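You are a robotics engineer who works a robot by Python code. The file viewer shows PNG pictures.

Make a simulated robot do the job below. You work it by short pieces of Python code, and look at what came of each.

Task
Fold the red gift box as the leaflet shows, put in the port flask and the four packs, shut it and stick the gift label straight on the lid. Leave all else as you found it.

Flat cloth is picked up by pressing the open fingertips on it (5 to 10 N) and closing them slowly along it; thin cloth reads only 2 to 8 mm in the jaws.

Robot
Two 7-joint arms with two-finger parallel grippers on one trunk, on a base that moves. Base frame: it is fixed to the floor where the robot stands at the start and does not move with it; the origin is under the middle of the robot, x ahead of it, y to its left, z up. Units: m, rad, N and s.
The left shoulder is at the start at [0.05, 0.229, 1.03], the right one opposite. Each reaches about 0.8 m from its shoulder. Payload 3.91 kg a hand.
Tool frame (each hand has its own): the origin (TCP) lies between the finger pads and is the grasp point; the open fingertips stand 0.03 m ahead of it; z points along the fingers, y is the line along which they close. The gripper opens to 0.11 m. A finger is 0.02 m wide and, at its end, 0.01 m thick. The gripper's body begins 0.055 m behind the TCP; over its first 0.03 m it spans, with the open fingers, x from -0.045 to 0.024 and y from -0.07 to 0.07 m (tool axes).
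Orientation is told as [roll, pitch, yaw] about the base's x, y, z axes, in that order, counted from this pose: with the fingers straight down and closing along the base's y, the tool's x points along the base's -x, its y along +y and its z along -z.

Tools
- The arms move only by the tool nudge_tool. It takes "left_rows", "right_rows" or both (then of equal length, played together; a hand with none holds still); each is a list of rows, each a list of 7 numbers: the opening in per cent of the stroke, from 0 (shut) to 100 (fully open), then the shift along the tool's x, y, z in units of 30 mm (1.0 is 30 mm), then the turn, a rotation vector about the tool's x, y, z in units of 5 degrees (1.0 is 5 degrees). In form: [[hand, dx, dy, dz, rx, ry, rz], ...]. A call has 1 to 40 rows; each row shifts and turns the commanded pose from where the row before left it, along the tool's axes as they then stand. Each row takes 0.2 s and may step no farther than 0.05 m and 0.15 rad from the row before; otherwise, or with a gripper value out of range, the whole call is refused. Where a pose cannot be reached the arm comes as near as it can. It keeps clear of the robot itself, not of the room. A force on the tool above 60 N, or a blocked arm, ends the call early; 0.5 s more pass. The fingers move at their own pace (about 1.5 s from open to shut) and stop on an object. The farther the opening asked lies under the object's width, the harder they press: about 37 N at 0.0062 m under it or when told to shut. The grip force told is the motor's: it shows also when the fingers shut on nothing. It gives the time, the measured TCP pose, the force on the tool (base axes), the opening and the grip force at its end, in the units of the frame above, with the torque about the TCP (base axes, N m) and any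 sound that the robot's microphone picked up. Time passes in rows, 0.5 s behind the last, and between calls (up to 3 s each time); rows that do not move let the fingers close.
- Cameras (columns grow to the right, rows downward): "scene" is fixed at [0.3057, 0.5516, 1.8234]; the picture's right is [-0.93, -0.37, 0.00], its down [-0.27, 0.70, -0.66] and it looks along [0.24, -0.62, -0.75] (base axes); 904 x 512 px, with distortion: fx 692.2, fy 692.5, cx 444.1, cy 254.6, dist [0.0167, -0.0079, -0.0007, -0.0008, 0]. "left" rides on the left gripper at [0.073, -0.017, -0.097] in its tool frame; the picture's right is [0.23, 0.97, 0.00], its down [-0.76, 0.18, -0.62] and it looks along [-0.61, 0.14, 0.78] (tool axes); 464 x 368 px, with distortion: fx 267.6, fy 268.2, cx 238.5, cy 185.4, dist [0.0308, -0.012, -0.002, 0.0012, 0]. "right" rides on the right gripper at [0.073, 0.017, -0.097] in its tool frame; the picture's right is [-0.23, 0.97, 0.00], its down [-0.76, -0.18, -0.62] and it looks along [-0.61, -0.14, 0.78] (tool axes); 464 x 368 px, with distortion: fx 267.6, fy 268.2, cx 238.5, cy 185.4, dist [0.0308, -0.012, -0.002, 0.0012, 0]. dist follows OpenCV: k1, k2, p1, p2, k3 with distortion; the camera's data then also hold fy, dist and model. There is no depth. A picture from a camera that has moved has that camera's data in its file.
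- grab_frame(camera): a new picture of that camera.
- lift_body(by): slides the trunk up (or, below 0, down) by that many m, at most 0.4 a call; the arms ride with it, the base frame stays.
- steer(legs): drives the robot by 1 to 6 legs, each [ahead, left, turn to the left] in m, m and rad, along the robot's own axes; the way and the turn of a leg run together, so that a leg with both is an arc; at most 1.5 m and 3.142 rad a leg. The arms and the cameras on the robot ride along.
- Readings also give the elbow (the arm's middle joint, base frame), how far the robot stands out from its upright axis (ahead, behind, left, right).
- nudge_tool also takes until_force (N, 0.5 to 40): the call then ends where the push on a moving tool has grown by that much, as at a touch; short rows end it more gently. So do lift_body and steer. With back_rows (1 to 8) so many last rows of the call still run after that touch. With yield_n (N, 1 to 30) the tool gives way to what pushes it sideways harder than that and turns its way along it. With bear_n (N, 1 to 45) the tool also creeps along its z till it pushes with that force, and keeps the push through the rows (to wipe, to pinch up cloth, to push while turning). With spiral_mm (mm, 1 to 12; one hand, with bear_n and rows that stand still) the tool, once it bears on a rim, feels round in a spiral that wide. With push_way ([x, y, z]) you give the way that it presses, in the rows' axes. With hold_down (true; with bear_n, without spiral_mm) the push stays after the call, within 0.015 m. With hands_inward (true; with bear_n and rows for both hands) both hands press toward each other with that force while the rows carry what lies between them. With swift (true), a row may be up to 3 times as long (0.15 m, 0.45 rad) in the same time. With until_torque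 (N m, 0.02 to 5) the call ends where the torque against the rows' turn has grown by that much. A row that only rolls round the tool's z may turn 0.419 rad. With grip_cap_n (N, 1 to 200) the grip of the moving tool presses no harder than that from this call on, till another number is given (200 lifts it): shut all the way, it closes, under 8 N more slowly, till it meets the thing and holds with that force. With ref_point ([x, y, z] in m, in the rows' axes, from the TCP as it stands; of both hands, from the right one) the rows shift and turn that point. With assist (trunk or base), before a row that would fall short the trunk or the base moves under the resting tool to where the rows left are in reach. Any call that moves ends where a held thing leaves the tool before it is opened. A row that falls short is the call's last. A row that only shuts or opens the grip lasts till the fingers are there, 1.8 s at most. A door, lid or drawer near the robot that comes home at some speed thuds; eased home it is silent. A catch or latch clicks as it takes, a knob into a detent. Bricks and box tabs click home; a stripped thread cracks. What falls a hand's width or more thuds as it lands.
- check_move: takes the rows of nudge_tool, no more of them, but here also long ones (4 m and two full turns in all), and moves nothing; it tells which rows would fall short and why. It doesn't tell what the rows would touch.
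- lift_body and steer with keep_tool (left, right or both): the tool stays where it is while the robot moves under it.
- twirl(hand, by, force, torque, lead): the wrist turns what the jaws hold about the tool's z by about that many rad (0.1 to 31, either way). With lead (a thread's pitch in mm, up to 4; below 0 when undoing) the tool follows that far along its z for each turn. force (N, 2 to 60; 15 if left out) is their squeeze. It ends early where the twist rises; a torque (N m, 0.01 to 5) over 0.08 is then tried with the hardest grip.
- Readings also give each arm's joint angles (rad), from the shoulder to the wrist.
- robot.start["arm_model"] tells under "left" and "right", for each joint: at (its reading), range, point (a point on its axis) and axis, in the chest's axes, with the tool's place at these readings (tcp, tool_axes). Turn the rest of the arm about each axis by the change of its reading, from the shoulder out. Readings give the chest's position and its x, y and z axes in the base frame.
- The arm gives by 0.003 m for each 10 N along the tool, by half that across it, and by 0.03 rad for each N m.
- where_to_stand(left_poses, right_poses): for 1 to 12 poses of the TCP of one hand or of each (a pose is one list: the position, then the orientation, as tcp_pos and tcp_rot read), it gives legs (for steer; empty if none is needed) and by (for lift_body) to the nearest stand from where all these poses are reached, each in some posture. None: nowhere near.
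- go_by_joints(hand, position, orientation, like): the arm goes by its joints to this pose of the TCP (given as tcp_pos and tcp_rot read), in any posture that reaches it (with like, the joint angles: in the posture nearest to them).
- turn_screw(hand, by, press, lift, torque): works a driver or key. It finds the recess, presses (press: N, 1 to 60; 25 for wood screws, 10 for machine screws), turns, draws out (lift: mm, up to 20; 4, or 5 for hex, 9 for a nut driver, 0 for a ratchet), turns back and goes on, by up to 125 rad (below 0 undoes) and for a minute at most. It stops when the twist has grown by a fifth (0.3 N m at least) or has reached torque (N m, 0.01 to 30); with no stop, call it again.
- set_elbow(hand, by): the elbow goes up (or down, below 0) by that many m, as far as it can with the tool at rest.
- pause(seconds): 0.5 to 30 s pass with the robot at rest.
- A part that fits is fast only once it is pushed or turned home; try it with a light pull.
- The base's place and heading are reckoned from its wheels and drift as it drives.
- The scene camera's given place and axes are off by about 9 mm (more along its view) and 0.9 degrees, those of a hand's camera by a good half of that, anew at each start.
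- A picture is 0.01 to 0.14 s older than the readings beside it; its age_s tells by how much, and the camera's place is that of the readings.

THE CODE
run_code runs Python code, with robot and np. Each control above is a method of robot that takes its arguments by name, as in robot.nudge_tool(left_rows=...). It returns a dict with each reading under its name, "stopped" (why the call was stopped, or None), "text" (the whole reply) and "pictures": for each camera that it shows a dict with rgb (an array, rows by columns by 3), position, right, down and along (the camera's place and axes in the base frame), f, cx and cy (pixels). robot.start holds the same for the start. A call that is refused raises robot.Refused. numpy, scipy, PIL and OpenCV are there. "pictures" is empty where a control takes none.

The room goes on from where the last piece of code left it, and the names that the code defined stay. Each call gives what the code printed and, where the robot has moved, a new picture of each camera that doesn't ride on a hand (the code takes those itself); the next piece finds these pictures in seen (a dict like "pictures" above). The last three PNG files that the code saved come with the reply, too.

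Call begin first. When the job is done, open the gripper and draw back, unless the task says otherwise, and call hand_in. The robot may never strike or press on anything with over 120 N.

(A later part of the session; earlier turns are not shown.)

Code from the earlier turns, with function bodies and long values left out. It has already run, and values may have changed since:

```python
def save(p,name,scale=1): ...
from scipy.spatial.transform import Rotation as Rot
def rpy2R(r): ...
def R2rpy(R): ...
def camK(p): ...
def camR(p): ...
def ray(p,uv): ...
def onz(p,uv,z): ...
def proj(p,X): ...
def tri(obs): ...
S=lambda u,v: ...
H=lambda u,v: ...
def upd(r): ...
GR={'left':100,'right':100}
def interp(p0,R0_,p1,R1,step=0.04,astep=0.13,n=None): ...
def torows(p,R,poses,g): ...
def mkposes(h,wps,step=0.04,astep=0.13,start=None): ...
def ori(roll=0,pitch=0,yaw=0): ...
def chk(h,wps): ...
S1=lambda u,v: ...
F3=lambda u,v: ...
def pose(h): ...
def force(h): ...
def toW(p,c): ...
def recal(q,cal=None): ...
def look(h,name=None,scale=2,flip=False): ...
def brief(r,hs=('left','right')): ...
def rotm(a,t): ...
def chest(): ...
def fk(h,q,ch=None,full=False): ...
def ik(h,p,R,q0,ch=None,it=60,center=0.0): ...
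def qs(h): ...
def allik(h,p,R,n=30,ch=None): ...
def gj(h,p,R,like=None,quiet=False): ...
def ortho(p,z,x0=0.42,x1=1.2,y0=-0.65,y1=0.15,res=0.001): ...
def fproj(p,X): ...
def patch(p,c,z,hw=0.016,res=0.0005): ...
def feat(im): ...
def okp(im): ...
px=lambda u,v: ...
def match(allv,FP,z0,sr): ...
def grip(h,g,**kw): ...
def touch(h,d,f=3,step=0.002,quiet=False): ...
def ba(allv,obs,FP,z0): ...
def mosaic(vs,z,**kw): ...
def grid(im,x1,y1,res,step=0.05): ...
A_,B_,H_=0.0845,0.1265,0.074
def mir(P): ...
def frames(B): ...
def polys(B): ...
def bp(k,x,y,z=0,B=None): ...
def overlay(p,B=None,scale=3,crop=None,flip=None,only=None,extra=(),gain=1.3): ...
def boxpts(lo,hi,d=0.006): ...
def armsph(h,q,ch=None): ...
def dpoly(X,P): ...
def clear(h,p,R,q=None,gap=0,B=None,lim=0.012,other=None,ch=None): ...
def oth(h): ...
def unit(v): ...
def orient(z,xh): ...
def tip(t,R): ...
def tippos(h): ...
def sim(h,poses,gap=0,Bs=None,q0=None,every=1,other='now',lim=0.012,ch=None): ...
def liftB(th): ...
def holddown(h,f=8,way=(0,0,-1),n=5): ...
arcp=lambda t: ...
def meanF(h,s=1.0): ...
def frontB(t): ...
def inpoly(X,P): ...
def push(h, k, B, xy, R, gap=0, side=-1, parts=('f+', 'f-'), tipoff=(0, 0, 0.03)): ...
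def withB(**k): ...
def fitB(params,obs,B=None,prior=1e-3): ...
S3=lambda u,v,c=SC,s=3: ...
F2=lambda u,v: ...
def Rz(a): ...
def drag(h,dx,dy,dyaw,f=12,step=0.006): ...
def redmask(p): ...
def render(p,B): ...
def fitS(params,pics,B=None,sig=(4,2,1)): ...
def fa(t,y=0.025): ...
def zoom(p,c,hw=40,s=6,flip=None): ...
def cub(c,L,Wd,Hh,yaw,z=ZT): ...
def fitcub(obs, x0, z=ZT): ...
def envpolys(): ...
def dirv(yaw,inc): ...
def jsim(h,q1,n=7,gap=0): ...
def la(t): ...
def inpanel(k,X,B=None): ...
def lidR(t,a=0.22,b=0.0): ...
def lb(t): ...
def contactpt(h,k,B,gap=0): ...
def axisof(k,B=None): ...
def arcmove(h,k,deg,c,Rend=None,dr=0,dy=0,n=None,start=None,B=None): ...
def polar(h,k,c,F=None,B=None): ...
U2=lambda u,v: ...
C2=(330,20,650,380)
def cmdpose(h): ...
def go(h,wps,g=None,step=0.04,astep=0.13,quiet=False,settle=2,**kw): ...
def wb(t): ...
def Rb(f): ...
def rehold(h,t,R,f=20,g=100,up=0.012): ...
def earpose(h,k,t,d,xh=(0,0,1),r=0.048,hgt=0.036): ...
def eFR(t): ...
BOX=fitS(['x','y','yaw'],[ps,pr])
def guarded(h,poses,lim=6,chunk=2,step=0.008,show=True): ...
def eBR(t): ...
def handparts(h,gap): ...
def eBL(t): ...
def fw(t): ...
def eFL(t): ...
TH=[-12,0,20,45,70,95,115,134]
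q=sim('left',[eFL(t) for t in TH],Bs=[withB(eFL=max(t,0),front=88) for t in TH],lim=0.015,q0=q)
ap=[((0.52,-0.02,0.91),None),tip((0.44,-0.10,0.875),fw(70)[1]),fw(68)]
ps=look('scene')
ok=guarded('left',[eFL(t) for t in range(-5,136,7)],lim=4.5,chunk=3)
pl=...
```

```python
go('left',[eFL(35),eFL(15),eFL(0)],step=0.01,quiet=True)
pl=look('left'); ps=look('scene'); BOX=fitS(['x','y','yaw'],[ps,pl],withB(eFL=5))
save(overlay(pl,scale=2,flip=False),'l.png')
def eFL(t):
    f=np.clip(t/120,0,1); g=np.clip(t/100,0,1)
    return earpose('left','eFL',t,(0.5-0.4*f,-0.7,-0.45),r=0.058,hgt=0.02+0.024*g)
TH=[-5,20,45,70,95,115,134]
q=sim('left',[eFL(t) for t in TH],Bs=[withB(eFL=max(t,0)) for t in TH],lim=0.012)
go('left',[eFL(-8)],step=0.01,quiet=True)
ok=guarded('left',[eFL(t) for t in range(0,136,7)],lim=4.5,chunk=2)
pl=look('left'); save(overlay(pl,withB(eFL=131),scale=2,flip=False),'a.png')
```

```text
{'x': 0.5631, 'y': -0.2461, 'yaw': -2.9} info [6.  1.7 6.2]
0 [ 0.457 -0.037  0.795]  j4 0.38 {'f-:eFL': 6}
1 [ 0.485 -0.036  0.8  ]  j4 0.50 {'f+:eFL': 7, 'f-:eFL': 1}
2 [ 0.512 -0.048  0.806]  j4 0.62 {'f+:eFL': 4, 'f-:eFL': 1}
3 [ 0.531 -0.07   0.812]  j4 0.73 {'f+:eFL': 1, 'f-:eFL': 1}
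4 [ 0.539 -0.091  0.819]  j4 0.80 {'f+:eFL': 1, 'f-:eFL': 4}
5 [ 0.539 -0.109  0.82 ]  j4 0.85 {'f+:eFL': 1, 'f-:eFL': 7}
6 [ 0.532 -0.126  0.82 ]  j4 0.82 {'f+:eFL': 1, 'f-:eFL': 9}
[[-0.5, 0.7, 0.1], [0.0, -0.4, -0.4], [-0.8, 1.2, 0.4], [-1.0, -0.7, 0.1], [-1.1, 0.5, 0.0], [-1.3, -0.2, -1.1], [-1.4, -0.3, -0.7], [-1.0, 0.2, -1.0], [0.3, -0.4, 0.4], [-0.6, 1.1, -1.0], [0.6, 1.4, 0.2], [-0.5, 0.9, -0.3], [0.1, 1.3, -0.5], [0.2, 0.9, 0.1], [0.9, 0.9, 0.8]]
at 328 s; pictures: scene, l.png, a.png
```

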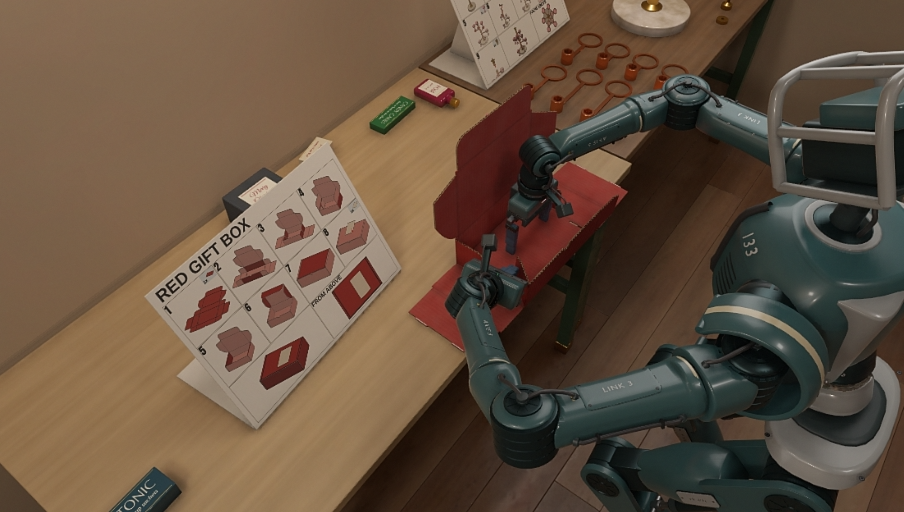

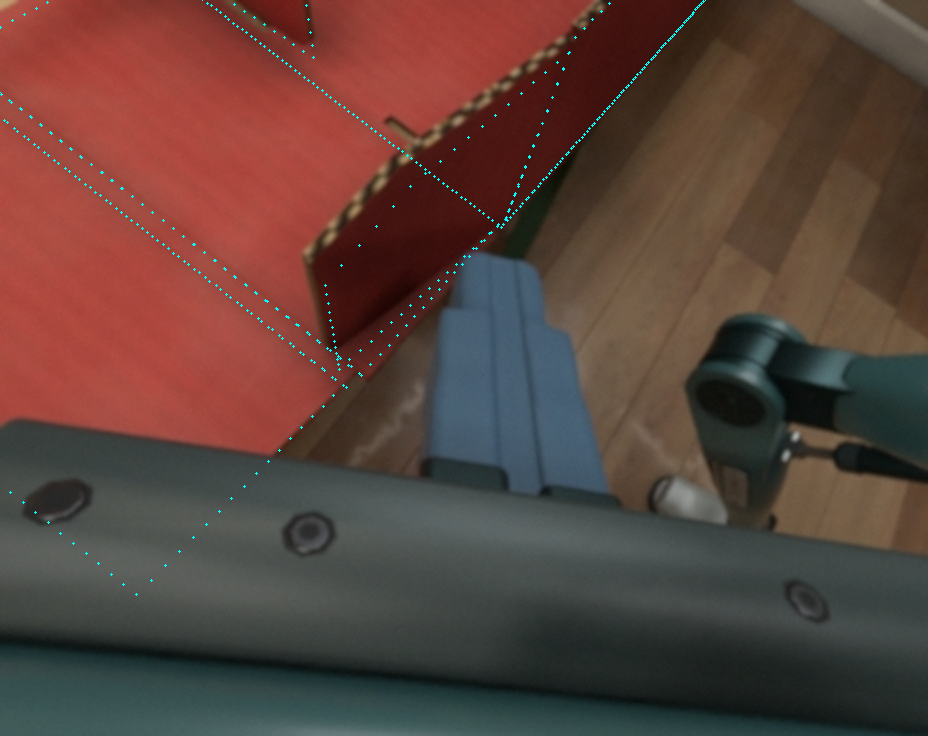

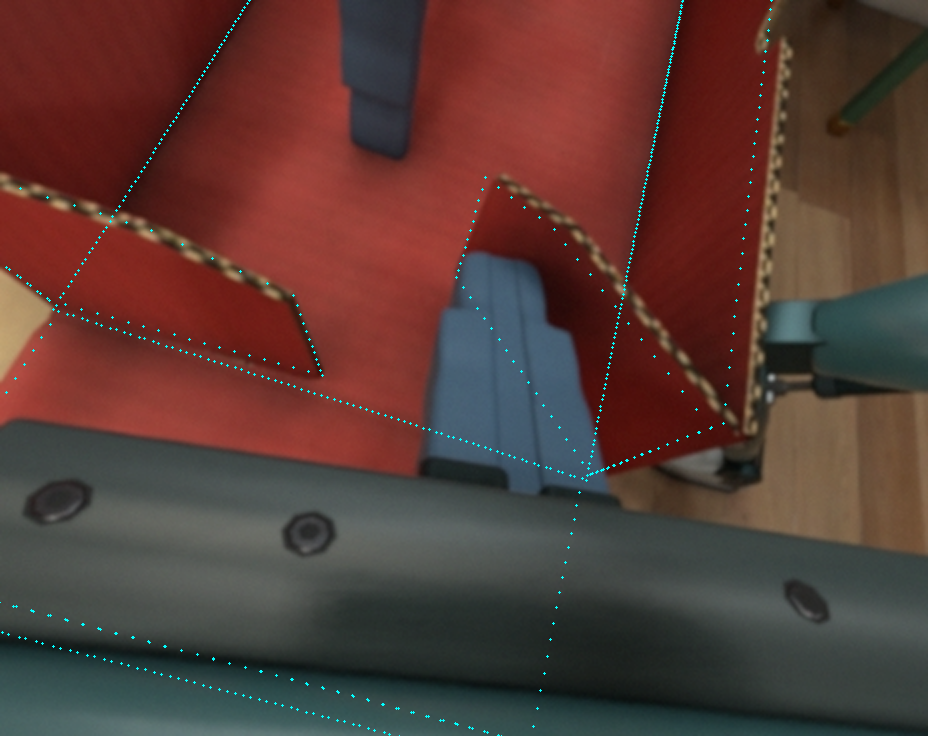

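```python
go('left',[eFL(t) for t in (115,95,75)]+[(eFL(75)[0]+[0.01,0.05,0.05],None)],step=0.015,quiet=True)
BOX['eFL']=92; pl=look('left'); save(overlay(pl,scale=2,flip=False),'l.png')
go('right',[(pose('right')[0]+[-0.004,0,0.03],None),((0.555,-0.28,0.91),None),((0.52,-0.45,0.93),ori(0,0,-20))],step=0.03)
grip('right',0)
Rv=ori(0,0,BOX['yaw'])
lw=[((0.53,-0.05,0.92),orient((0.1,-0.3,-1),(0,-1,0))),((0.53,-0.10,0.93),ori(0,0,30)),((0.555,-0.215,0.91),Rv),tip((0.573,-0.215,0.80),Rv)]
sim('left',mkposes('left',lw),gap=0.11,every=3); chk('left',lw)
ps=look('scene'); save(overlay(ps,crop=C2,scale=3),'b.png')
```

```text
t=333 stop=None
 r p=[ 0.5246 -0.4525  0.9227] z=[-0.  0. -1.] y=[ 0.33  0.94 -0.  ] F=[ 0.3  0.2 -0.3] T=[-0.02 -0.01  0.  ] gap=0.1099 gf=0.2 q=[ 1.8  0.8 -1.6  1.7 -1.4  1.6 -1.8]
0 [ 0.542 -0.028  0.872]  j3 0.74 {}
3 [ 0.536 -0.039  0.896]  j4 0.72 {}
6 [ 0.53 -0.05  0.92]  j6 0.70 {}
9 [ 0.53  -0.067  0.923]  j6 0.58 {}
12 [ 0.53  -0.083  0.927]  j6 0.49 {}
15 [ 0.53 -0.1   0.93]  j6 0.43 {}
18 [ 0.545 -0.169  0.918]  j6 0.46 {}
21 [ 0.561 -0.215  0.883]  j6 0.52 {}
23 [ 0.573 -0.215  0.83 ]  j6 0.59 {}
24 every row is in reach
at 335 s; pictures: scene, l.png, b.png
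```

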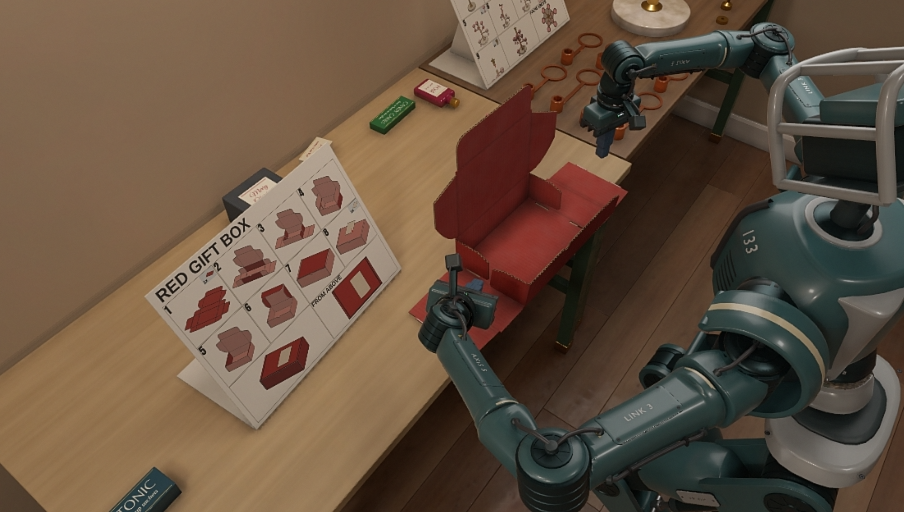

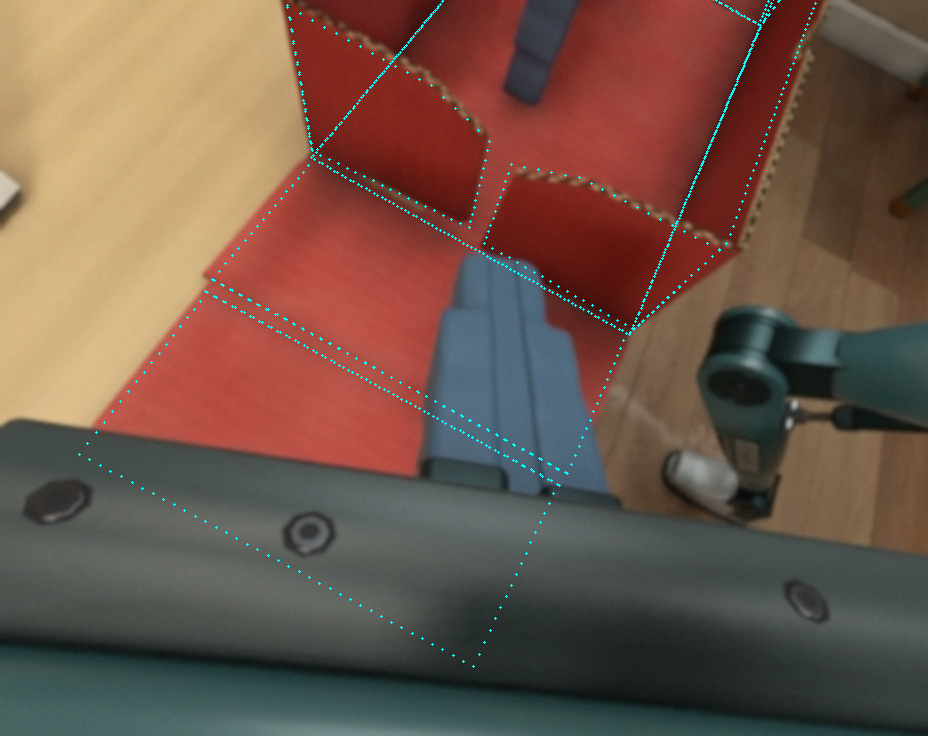

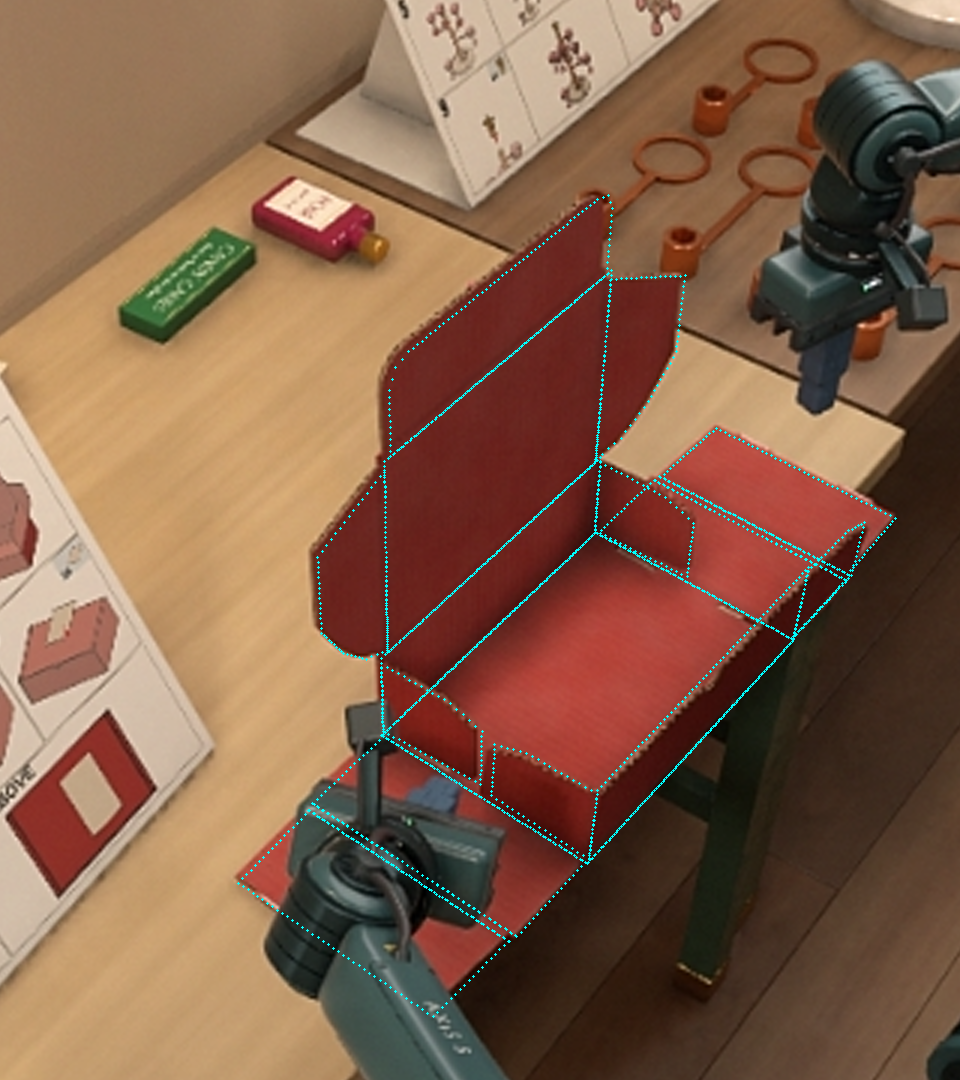

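```python
BOX['front']=88.5
go('left',lw[:2],quiet=True); go('left',lw[2:3],g=100,quiet=True); go('left',[tip((0.573,-0.21,0.80),Rv),tip((0.573,-0.21,0.767),Rv)],step=0.015,quiet=True); holddown('left',22)
def eFR(t):
    f=np.clip(t/120,0,1); g=np.clip(t/100,0,1)
    return earpose('right','eFR',t,(0.5-0.4*f,0.7,-0.45),r=0.058,hgt=0.02+0.024*g)
ap=[((0.49,-0.50,0.91),orient((0.2,0.3,-1),(0,1,0))),(eFR(-15)[0]+[0,-0.05,0.06],eFR(-15)[1]),eFR(-15)]
q=sim('right',mkposes('right',ap),every=3); TH=[-5,20,45,70,95,115,134]
q=sim('right',[eFR(t) for t in TH],Bs=[withB(eFR=max(t,0)) for t in TH],lim=0.012,q0=q)
chk('right',ap+[eFR(t) for t in TH])
```

```text
t=345 stop=None
 l p=[ 0.5721 -0.2099  0.7925] z=[ 0. -0. -1.] y=[0.05 1.   0.  ] F=[-3.2  4.5 22.3] T=[ 0.09  0.16 -0.01] gap=0.1102 gf=0.1 q=[ 1.7  0.2 -1.9  1.3 -1.4  1.3 -2.1]
0 [ 0.52  -0.457  0.92 ]  j6 0.39 {}
3 [ 0.51  -0.471  0.917]  j6 0.49 {}
6 [ 0.5   -0.486  0.913]  j6 0.59 {}
9 [ 0.49 -0.5   0.91]  j4 0.50 {}
12 [ 0.466 -0.496  0.889]  j4 0.35 {}
15 [ 0.442 -0.492  0.868]  j4 0.23 {}
18 [ 0.426 -0.464  0.824]  j4 0.17 {}
19 [ 0.426 -0.439  0.794]  j4 0.20 {}
0 [ 0.435 -0.443  0.794]  j4 0.23 {'f+:eFR': 6}
1 [ 0.463 -0.447  0.8  ]  j4 0.33 {'f+:eFR': 1, 'f-:eFR': 7}
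2 [ 0.491 -0.438  0.808]  j4 0.45 {'f+:eFR': 1, 'f-:eFR': 4}
3 [ 0.512 -0.419  0.815]  j4 0.55 {'f+:eFR': 1, 'f-:eFR': 1}
4 [ 0.522 -0.398  0.821]  j4 0.63 {'f+:eFR': 4, 'f-:eFR': 1}
5 [ 0.524 -0.38   0.823]  j4 0.68 {'f+:eFR': 7, 'f-:eFR': 1}
6 [ 0.518 -0.362  0.822]  j4 0.66 {'f+:eFR': 9, 'f-:eFR': 1}
27 every row is in reach
at 345 s; pictures: scene
```

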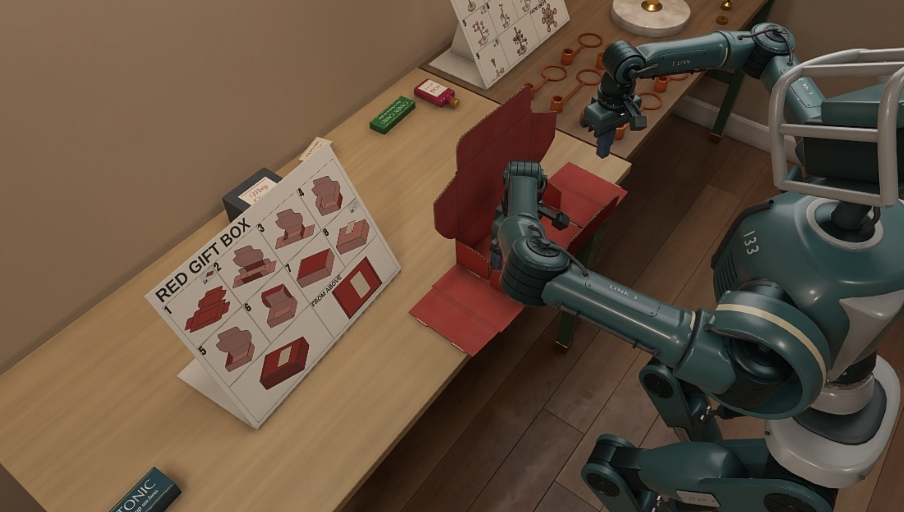

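```python
go('right',ap,quiet=True)
ok=guarded('right',[eFR(t) for t in range(-5,137,7)],lim=4.5,chunk=2)
pr=look('right'); save(overlay(pr,withB(eFR=131),scale=2,flip=False),'a.png')
if ok:
    go('right',[eFR(t) for t in (115,95,75)]+[(eFR(75)[0]+[0.01,-0.05,0.05],None)],step=0.015,quiet=True)
    BOX['eFR']=92; pr=look('right'); save(overlay(pr,scale=2,flip=False),'r.png')
```

```text
[[1.1, 0.8, -0.1], [-0.1, 0.5, -0.4], [-1.4, -0.1, -0.1], [-1.8, 0.3, -0.7], [-0.6, -0.3, -1.1], [-0.6, -0.3, 0.0], [-0.8, -1.0, 0.4], [-1.1, -0.2, 0.0], [0.6, -1.0, -0.2], [0.3, -0.6, -0.3], [-0.5, -1.3, -1.2], [0.5, -1.4, 0.8], [-1.2, -0.6, -0.5], [0.7, -0.1, 0.3], [-0.1, -1.8, -0.7], [-0.0, -1.1, 0.1]]
t=365 stop=None
 r p=[ 0.5161 -0.4257  0.8271] z=[ 0.33  0.79 -0.51] y=[ 0.92 -0.39 -0.  ] F=[ 0.   1.1 -1.2] T=[0.   0.02 0.  ] gap=0.0 gf=29.2 q=[ 2.   1.  -2.6  1.9 -2.8 -0.3  1.1]
   right hand out of reach, approached as far as the arm can: row 8 (row 8: joint 3, 5 at its end (1 is at the shoulder); short by 0.013 m and 0.0 rad)
at 365 s; pictures: scene, a.png, r.png
```

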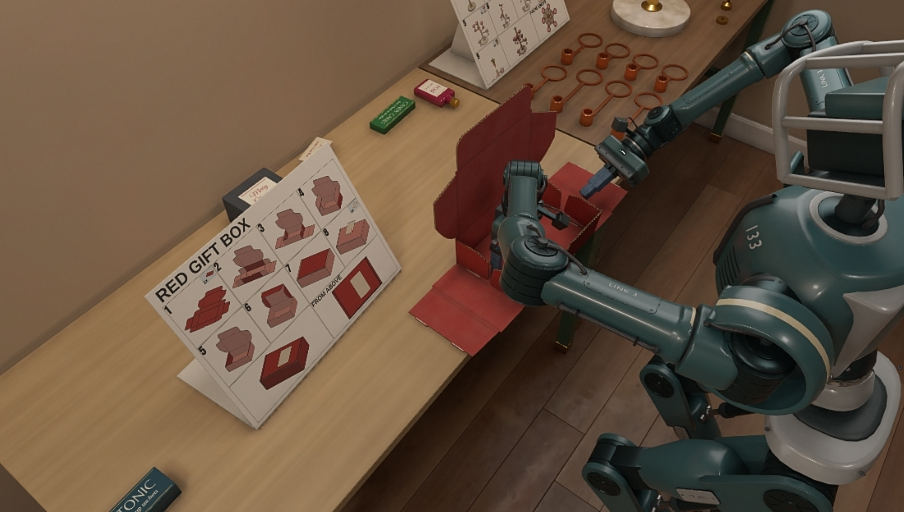

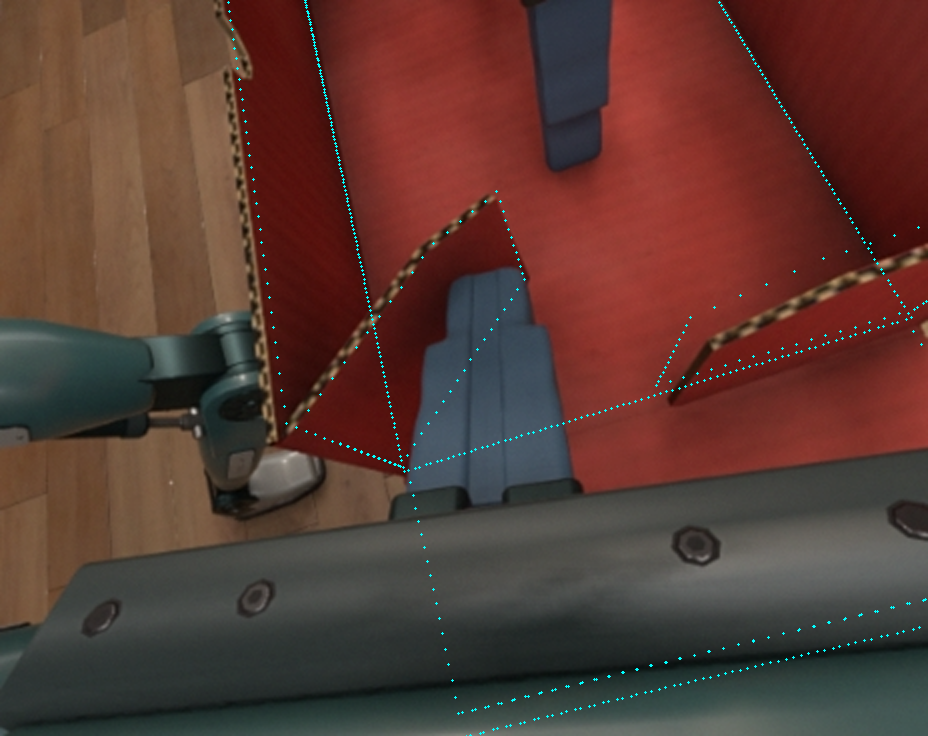

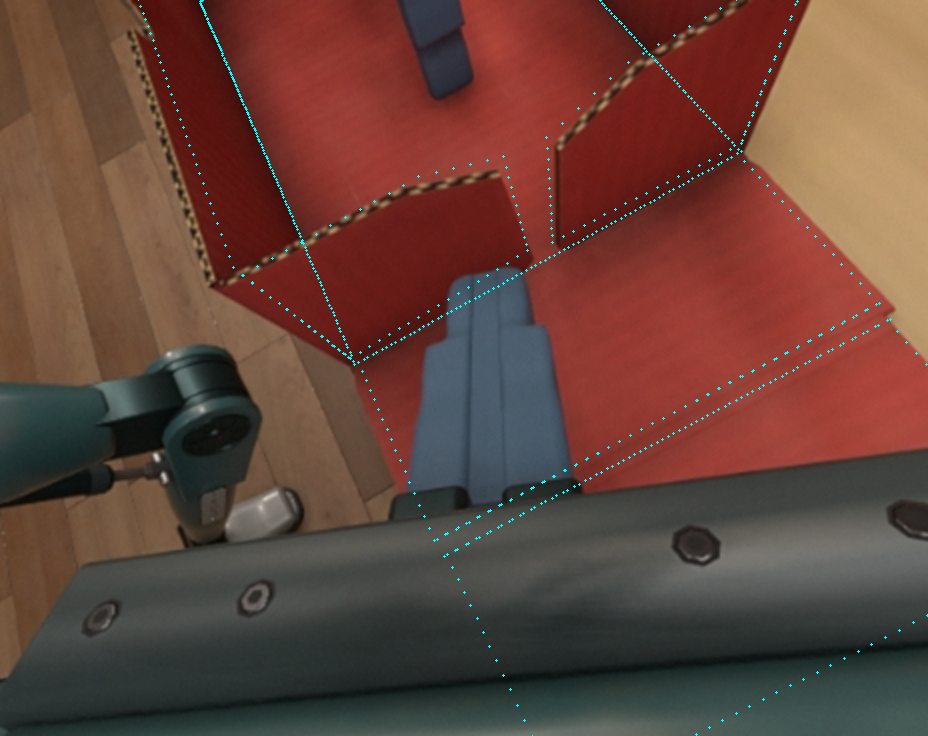

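```python
go('left',[(pose('left')[0]+[0,0,0.014],None)],step=0.01,quiet=True)
go('right',[(pose('right')[0]+[-0.005,-0.02,0.04],None)],quiet=False)
r=upd(robot.lift_body(by=0.07,keep_tool='left')); brief(r); print(chest()[0])
grip('left',62)
Rv=ori(0,0,BOX['yaw'])
go('left',[tip((0.598,-0.192,0.775),Rv),tip((0.598,-0.192,0.767),Rv)],step=0.015,quiet=True); holddown('left',20)
def leanhold(h,R1,f=20):
    p,R=pose(h); t=tippos(h); n=max(2,int(np.ceil(np.linalg.norm(Rot.from_matrix(R.T@R1).as_rotvec())/0.03)))
    PS=[tip(t,Q) for _,Q in interp(p,R,p,R1,n=n)]
    r=upd(robot.nudge_tool(**{h+'_rows':torows(p,R,PS,GR[h])+[[GR[h],0,0,0,0,0,0]]*2},bear_n=f,hold_down=True,push_way=[float(x) for x in R.T@np.array([0,0,-1.])])); brief(r,[h])
leanhold('left',Rz(BOX['yaw'])@ori(0,10,0))
pr=look('right'); ps=look('scene'); B2=fitS(['x','y','yaw','back','lid'],[ps,pr],withB(back=82,lid=-3))
save(overlay(pr,B2,scale=2,flip=False),'r.png'); save(overlay(ps,B2,crop=C2,scale=3),'b.png')
```

```text
t=368 stop=None
 r p=[ 0.5155 -0.4256  0.8275] z=[ 0.33  0.79 -0.51] y=[ 0.92 -0.39  0.  ] F=[-0.1  0.2 -0.2] T=[-0.02  0.    0.01] gap=0.0 gf=28.1 q=[ 2.   1.  -2.6  1.9 -2.8 -0.3  1.1]
   right hand out of reach, approached as far as the arm can: row 1 (row 1: joint 3, 5 at its end (1 is at the shoulder); short by 0.02 m and 0.0 rad)
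t=369 stop=None
 l p=[ 0.5718 -0.2096  0.7987] z=[ 0. -0. -1.] y=[0.05 1.   0.  ] F=[-0.7 -0.3  0.6] T=[0.01 0.02 0.03] gap=0.1102 gf=0.1 q=[ 1.5  0.2 -2.   1.2 -1.5  1.2 -2.1]
 r p=[ 0.5164 -0.4259  0.8979] z=[ 0.33  0.79 -0.51] y=[ 0.92 -0.39  0.  ] F=[-0.2 -0.1  1.4] T=[-0.02  0.03 -0.01] gap=0.0 gf=29.0 q=[ 2.   1.  -2.6  1.9 -2.8 -0.3  1.1]
[ 0.0575 -0.2502  1.1196]
t=373 stop=None
 l p=[ 0.598  -0.1932  0.7929] z=[ 0. -0. -1.] y=[0.05 1.   0.  ] F=[-4.7  3.6 20.2] T=[ 0.06  0.15 -0.02] gap=0.0688 gf=0.1 q=[ 1.5  0.2 -2.   1.1 -1.4  1.2 -2.3]
t=374 stop=None
 l p=[ 0.6029 -0.193   0.7935] z=[-0.17  0.01 -0.99] y=[ 0.05  1.   -0.  ] F=[-5.8  2.4 19.7] T=[0.04 0.11 0.02] gap=0.0688 gf=0.1 q=[ 1.4  0.1 -1.9  0.8 -1.3  1.4 -2.5]
{'x': 0.5621, 'y': -0.2488, 'yaw': -2.8, 'back': 82.0, 'lid': 0.5} info [5.9 4.  5.8 8.1 6. ]
at 375 s; pictures: scene, r.png, b.png
```

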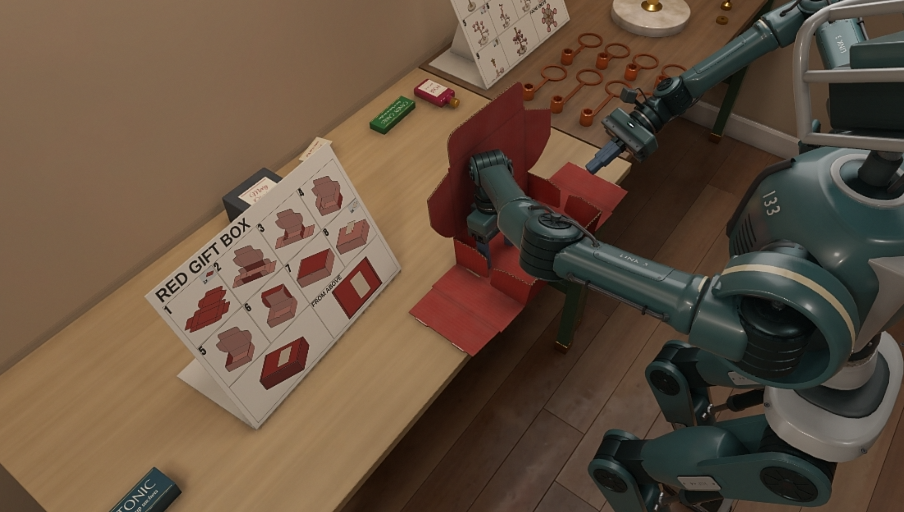

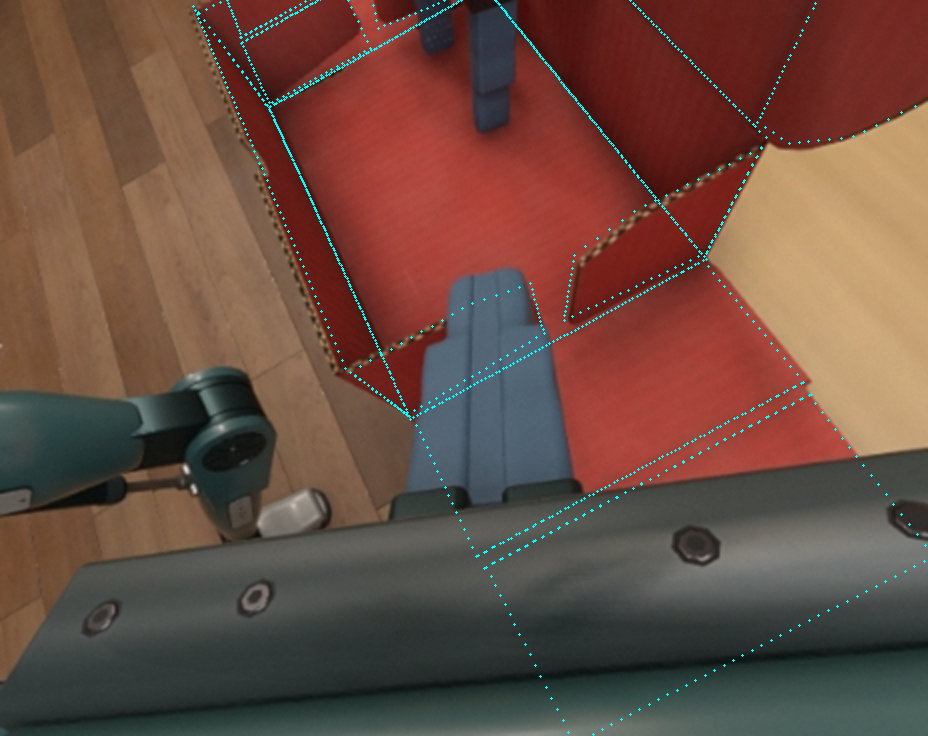

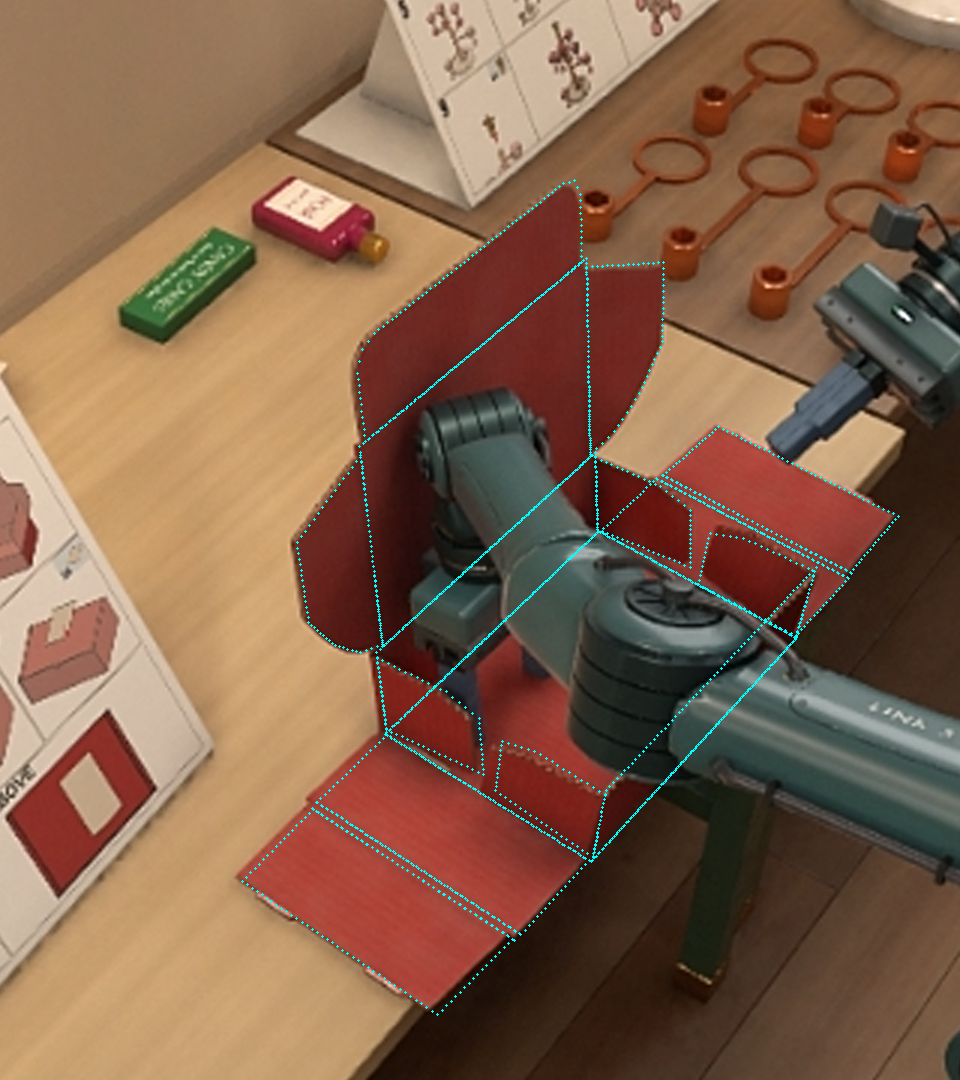

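```python
leanhold('left',Rz(BOX['yaw'])@ori(0,12,0))
pr=look('right'); ps=look('scene'); BOX=fitS(['back','lid'],[ps,pr],withB(back=81,lid=-1,x=0.5631,y=-0.2475,yaw=-2.9))
def pdist(B,a,b):
    P=polys(B); X=np.concatenate([np.linspace(u,v,25) for u,v in zip(P[a],np.roll(P[a],-1,0))]); return dpoly(X,P[b]).min()
print([(a,round(1000*pdist(withB(outR=a,spR=4,inR=4),'inR','dR'),1)) for a in range(55,91,5)])
def wingR(t):
    f=np.clip(t/90,0,1); R=orient(Rz(BOX['yaw'])@dirv(22+18*f,22),(0,0,-1))
    return push('right','outR',withB(outR=t),(-0.083+0.02,-B_-0.062),R)
w=wingR(-8); ap=[(w[0]+[-0.06,-0.03,0.14],w[1]),(w[0]+[-0.05,-0.02,0.0],w[1]),w]
sol=allik('right',*ap[0],n=25)
for o in sol[:6]: print('   ',round(o[0],2),np.round(o[1],2),o[2])
q1,e=ik('right',*ap[0],[1.2,1.2,-2.0,2.2,0,-1.0,1.5],center=0.05); print(q1,e); jsim('right',q1)
q=sim('right',mkposes('right',ap[1:],start=ap[0]),q0=q1); TH=[0,15,30,45,60,75,90]
q=sim('right',[wingR(t) for t in TH],Bs=[withB(outR=t) for t in TH],q0=q)
```

```text
t=376 stop=None
 l p=[ 0.6043 -0.194   0.7938] z=[-0.21  0.01 -0.98] y=[0.05 1.   0.  ] F=[-5.9  2.3 20.4] T=[ 0.12  0.08 -0.06] gap=0.0688 gf=0.1 q=[ 1.4  0.  -1.9  0.7 -1.3  1.4 -2.5]
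{'back': 79.5, 'lid': 1.0} info [7.9 5.9]
[(55, np.float64(32.1)), (60, np.float64(20.0)), (65, np.float64(11.2)), (70, np.float64(10.0)), (75, np.float64(11.0)), (80, np.float64(12.0)), (85, np.float64(13.3)), (90, np.float64(14.9))]
[ 0.6717  1.4288 -1.5896  2.4833 -0.7092 -0.8274  1.7964] 0.016558309526923765
[ 0.515 -0.426  0.9  ] {}
[ 0.474 -0.383  0.907] {}
[ 0.454 -0.368  0.925] {}
[ 0.45  -0.377  0.937] {}
[ 0.45  -0.403  0.931] {}
[ 0.441 -0.438  0.907] {}
[ 0.414 -0.471  0.871] {}
0 [ 0.407 -0.466  0.847]  j4 0.07 {}
1 [ 0.41  -0.463  0.812]  j4 0.18 {}
2 [ 0.412 -0.461  0.777]  j4 0.29 {}
3 [ 0.415 -0.458  0.742]  j4 0.42 {}
4 [ 0.44  -0.448  0.742]  j4 0.46 {}
5 [ 0.465 -0.438  0.742]  j4 0.51 {'f+:outR': 10, 'f+:spR': 12, 'f-:outR': 9, 'f-:spR': 8, 'f-:inR': 8}
0 [ 0.464 -0.442  0.753]  j4 0.47 {'f+:outR': 1, 'f+:spR': 5, 'f+:inR': 10, 'f-:outR': 1, 'f-:spR': 1, 'f-:inR': 1}
1 [ 0.465 -0.446  0.771]  j4 0.43 {'f+:outR': 1, 'f+:spR': 2, 'f+:inR': 5, 'f-:outR': 2, 'f-:spR': 2, 'f-:inR': 3}
2 [ 0.465 -0.444  0.789]  j4 0.38 {'f+:outR': 1, 'f+:spR': 2, 'f+:inR': 5, 'f-:outR': 6, 'f-:spR': 5, 'f-:inR': 5}
3 [ 0.466 -0.438  0.805]  j4 0.35 {'f+:outR': 1, 'f+:spR': 3, 'f+:inR': 6, 'f-:outR': 7, 'f-:spR': 8, 'f-:inR': 9}
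4 [ 0.468 -0.429  0.819]  j4 0.32 {'f+:outR': 1, 'f+:spR': 5, 'f+:inR': 7, 'f-:outR': 8, 'f-:spR': 10}
5 [ 0.469 -0.415  0.829]  j4 0.31 {'f+:outR': 1, 'f+:spR': 5, 'f+:inR': 9, 'f-:outR': 9, 'f-:spR': 10}
6 [ 0.471 -0.398  0.834]  j4 0.31 {'f+:eFR': 4, 'f+:outR': 1, 'f+:spR': 3, 'f+:inR': 8, 'f-:eFR': 11, 'f-:outR': 9, 'f-:spR': 9}
at 376 s; pictures: scene
```

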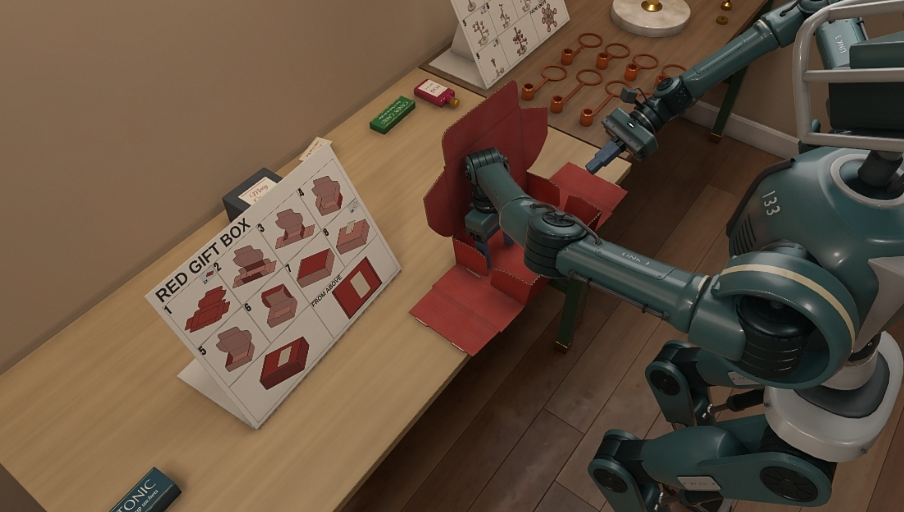

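```python
pre=((0.47,-0.53,0.93),orient(dirv(25,50),(0,0,-1)))
q1,e=ik('right',*pre,[1.3,1.2,-1.9,2.2,0.3,-0.8,1.5],center=0.05); print(q1,e); jsim('right',q1,9)
ap=[(w[0]+[-0.045,-0.03,0.07],orient(dirv(22,32),(0,0,-1))),(w[0]+[-0.045,-0.02,0.0],w[1]),w]
q=sim('right',mkposes('right',ap,start=pre),q0=q1,lim=0.02)
```

```text
[ 1.6707  1.5159 -1.8558  2.3364  1.0969 -0.8081  0.5575] 1.0969157697052041e-05
[ 0.515 -0.426  0.9  ] {}
[ 0.522 -0.407  0.948] {}
[ 0.541 -0.413  0.995] {}
[ 0.563 -0.441  1.026] {}
[ 0.579 -0.481  1.034] {}
[ 0.581 -0.521  1.018] {}
[ 0.563 -0.546  0.986] {}
[ 0.525 -0.549  0.952] {}
[ 0.47 -0.53  0.93] {}
0 [ 0.457 -0.515  0.901]  j4 0.12 {}
1 [ 0.445 -0.499  0.871]  j4 0.09 {}
2 [ 0.432 -0.484  0.842]  j4 0.10 {}
3 [ 0.42  -0.468  0.812]  j4 0.15 {}
4 [ 0.42  -0.463  0.777]  j4 0.28 {}
5 [ 0.42  -0.458  0.742]  j4 0.43 {}
6 [ 0.442 -0.448  0.742]  j4 0.46 {'f+:outR': 18, 'f+:spR': 19, 'f-:outR': 18, 'f-:spR': 17, 'f-:inR': 18}
7 [ 0.465 -0.438  0.742]  j4 0.51 {'f+:outR': 10, 'f+:spR': 12, 'f+:inR': 16, 'f-:outR': 9, 'f-:spR': 8, 'f-:inR': 8}
at 376 s; pictures: none, as the robot has not moved
```

```python
gj('right',*pre,q1)
go('right',ap,step=0.025)
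ok=guarded('right',[wingR(t) for t in range(0,61,6)],lim=7,chunk=3)
pr=look('right'); ps=look('scene'); B2=fitS(['outR'],[ps,pr],withB(outR=58))
save(overlay(pr,B2,scale=2),'r.png'); save(overlay(ps,B2,crop=C2,scale=3),'b.png')
```

```text
t=382 stop=None
 r p=[ 0.4706 -0.5308  0.9316] z=[ 0.58  0.27 -0.76] y=[-0.43  0.91 -0.  ] F=[ 0.4  0.  -0.2] T=[-0.01  0.04 -0.01] gap=0.0 gf=28.7 q=[ 1.9  1.5 -2.   2.3  1.1 -0.8  0.5]
t=384 stop=None
 r p=[ 0.4623 -0.437   0.7391] z=[ 0.88  0.3  -0.38] y=[-0.32  0.95  0.  ] F=[0.5 0.1 0.3] T=[-0.04 -0.01  0.01] gap=0.0 gf=29.1 q=[ 1.   1.  -2.1  2.  -0.8 -1.   2.1]
[[-0.9, 0.4, -0.9], [0.6, 0.8, -2.6], [1.1, 0.7, -2.9], [1.3, -1.8, -3.1]]
{'outR': 59.8} info [7.3]
at 389 s; pictures: scene, r.png, b.png
```

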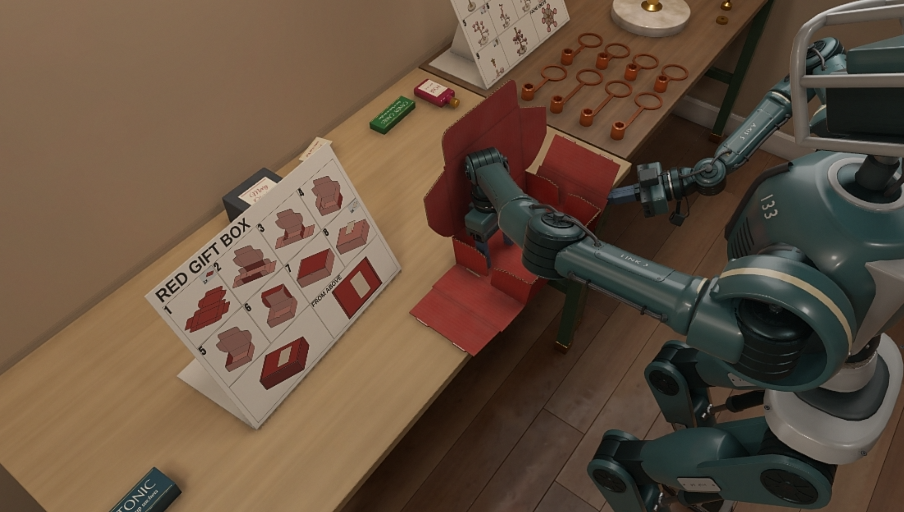

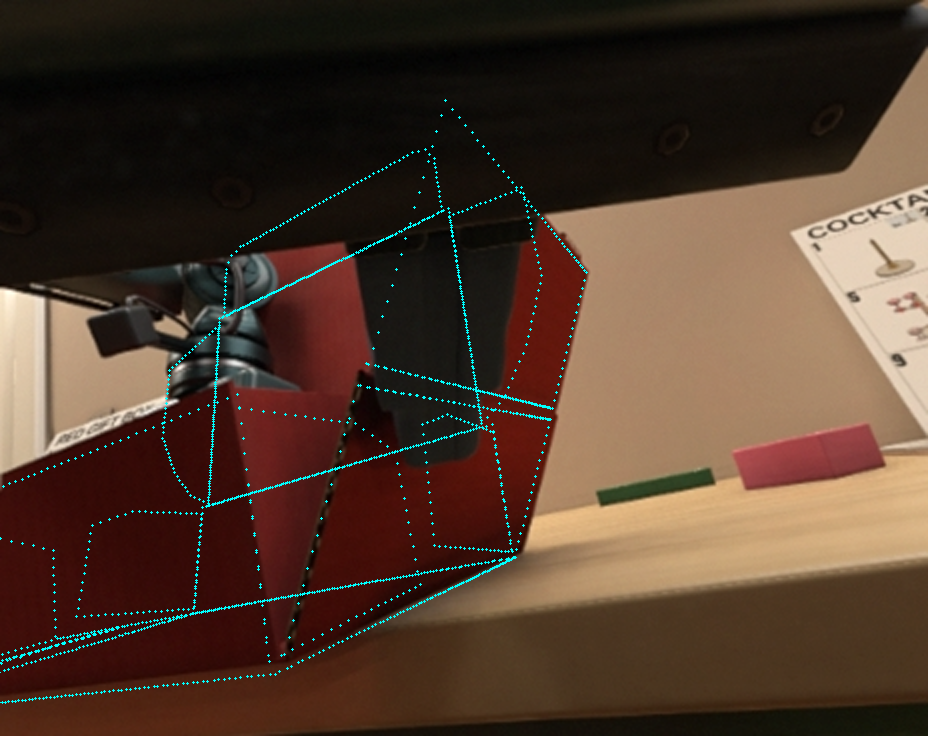

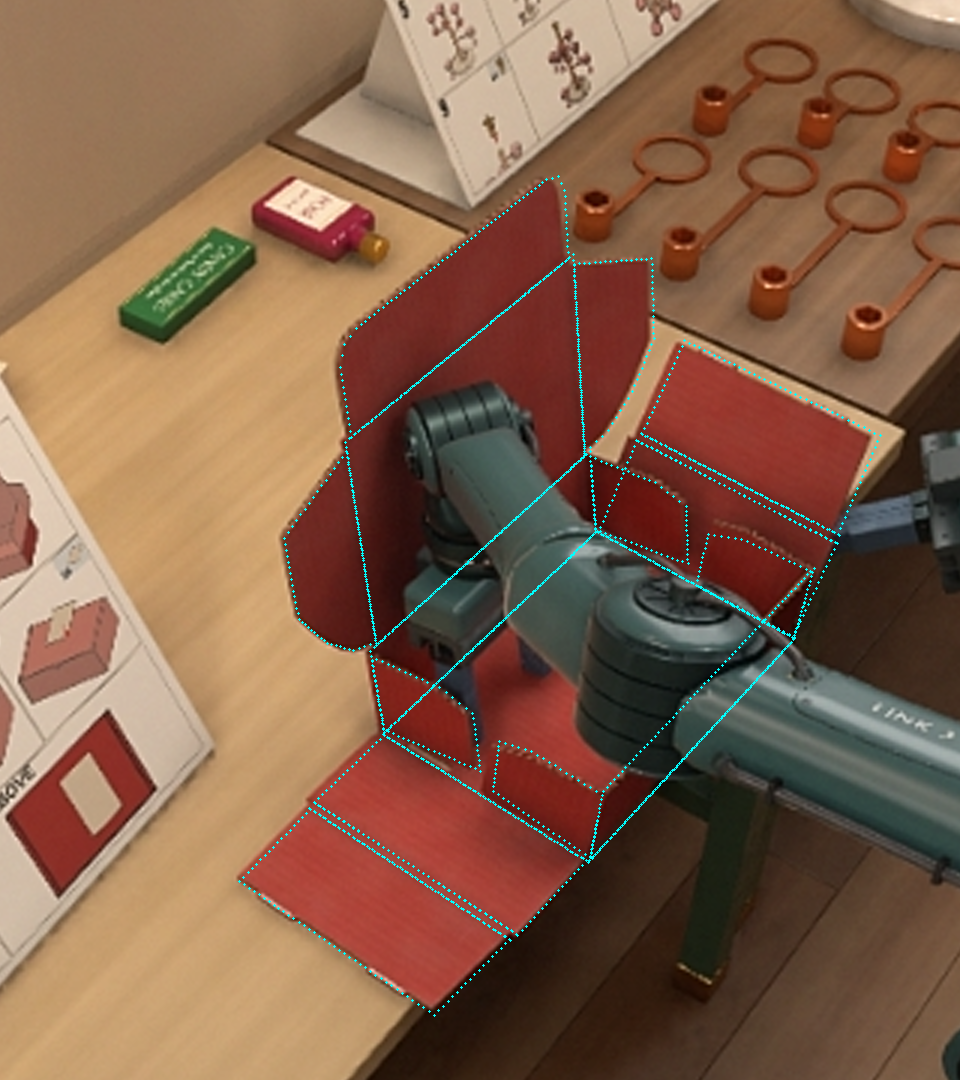

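```python
ok=guarded('right',[wingR(t) for t in range(65,96,5)],lim=7,chunk=1)
print(meanF('right'))
pr=look('right'); ps=look('scene'); B2=withB(outR=89)
save(overlay(pr,B2,scale=2),'r.png'); save(overlay(ps,B2,crop=C2,scale=3),'b.png')
```

```text
GUARD at row 7 of 7
t=393 stop=None
 r p=[ 0.4697 -0.3944  0.8326] z=[ 0.74  0.56 -0.37] y=[-0.6  0.8  0. ] F=[-3.5 -6.5 -3.9] T=[-0.11  0.07 -0.05] gap=0.0 gf=29.1 q=[ 1.3  1.1 -2.1  2.2 -0.7 -0.6  1.9]
[[1.3, -2.8, -0.6], [0.8, -2.4, -0.8], [0.2, -1.5, -2.0], [1.1, -1.4, -2.0], [0.3, -1.6, -0.9], [-1.9, -3.0, -1.7], [-3.5, -6.5, -3.9]]
[-3.97 -6.45 -2.5 ]
at 394 s; pictures: scene, r.png, b.png
```

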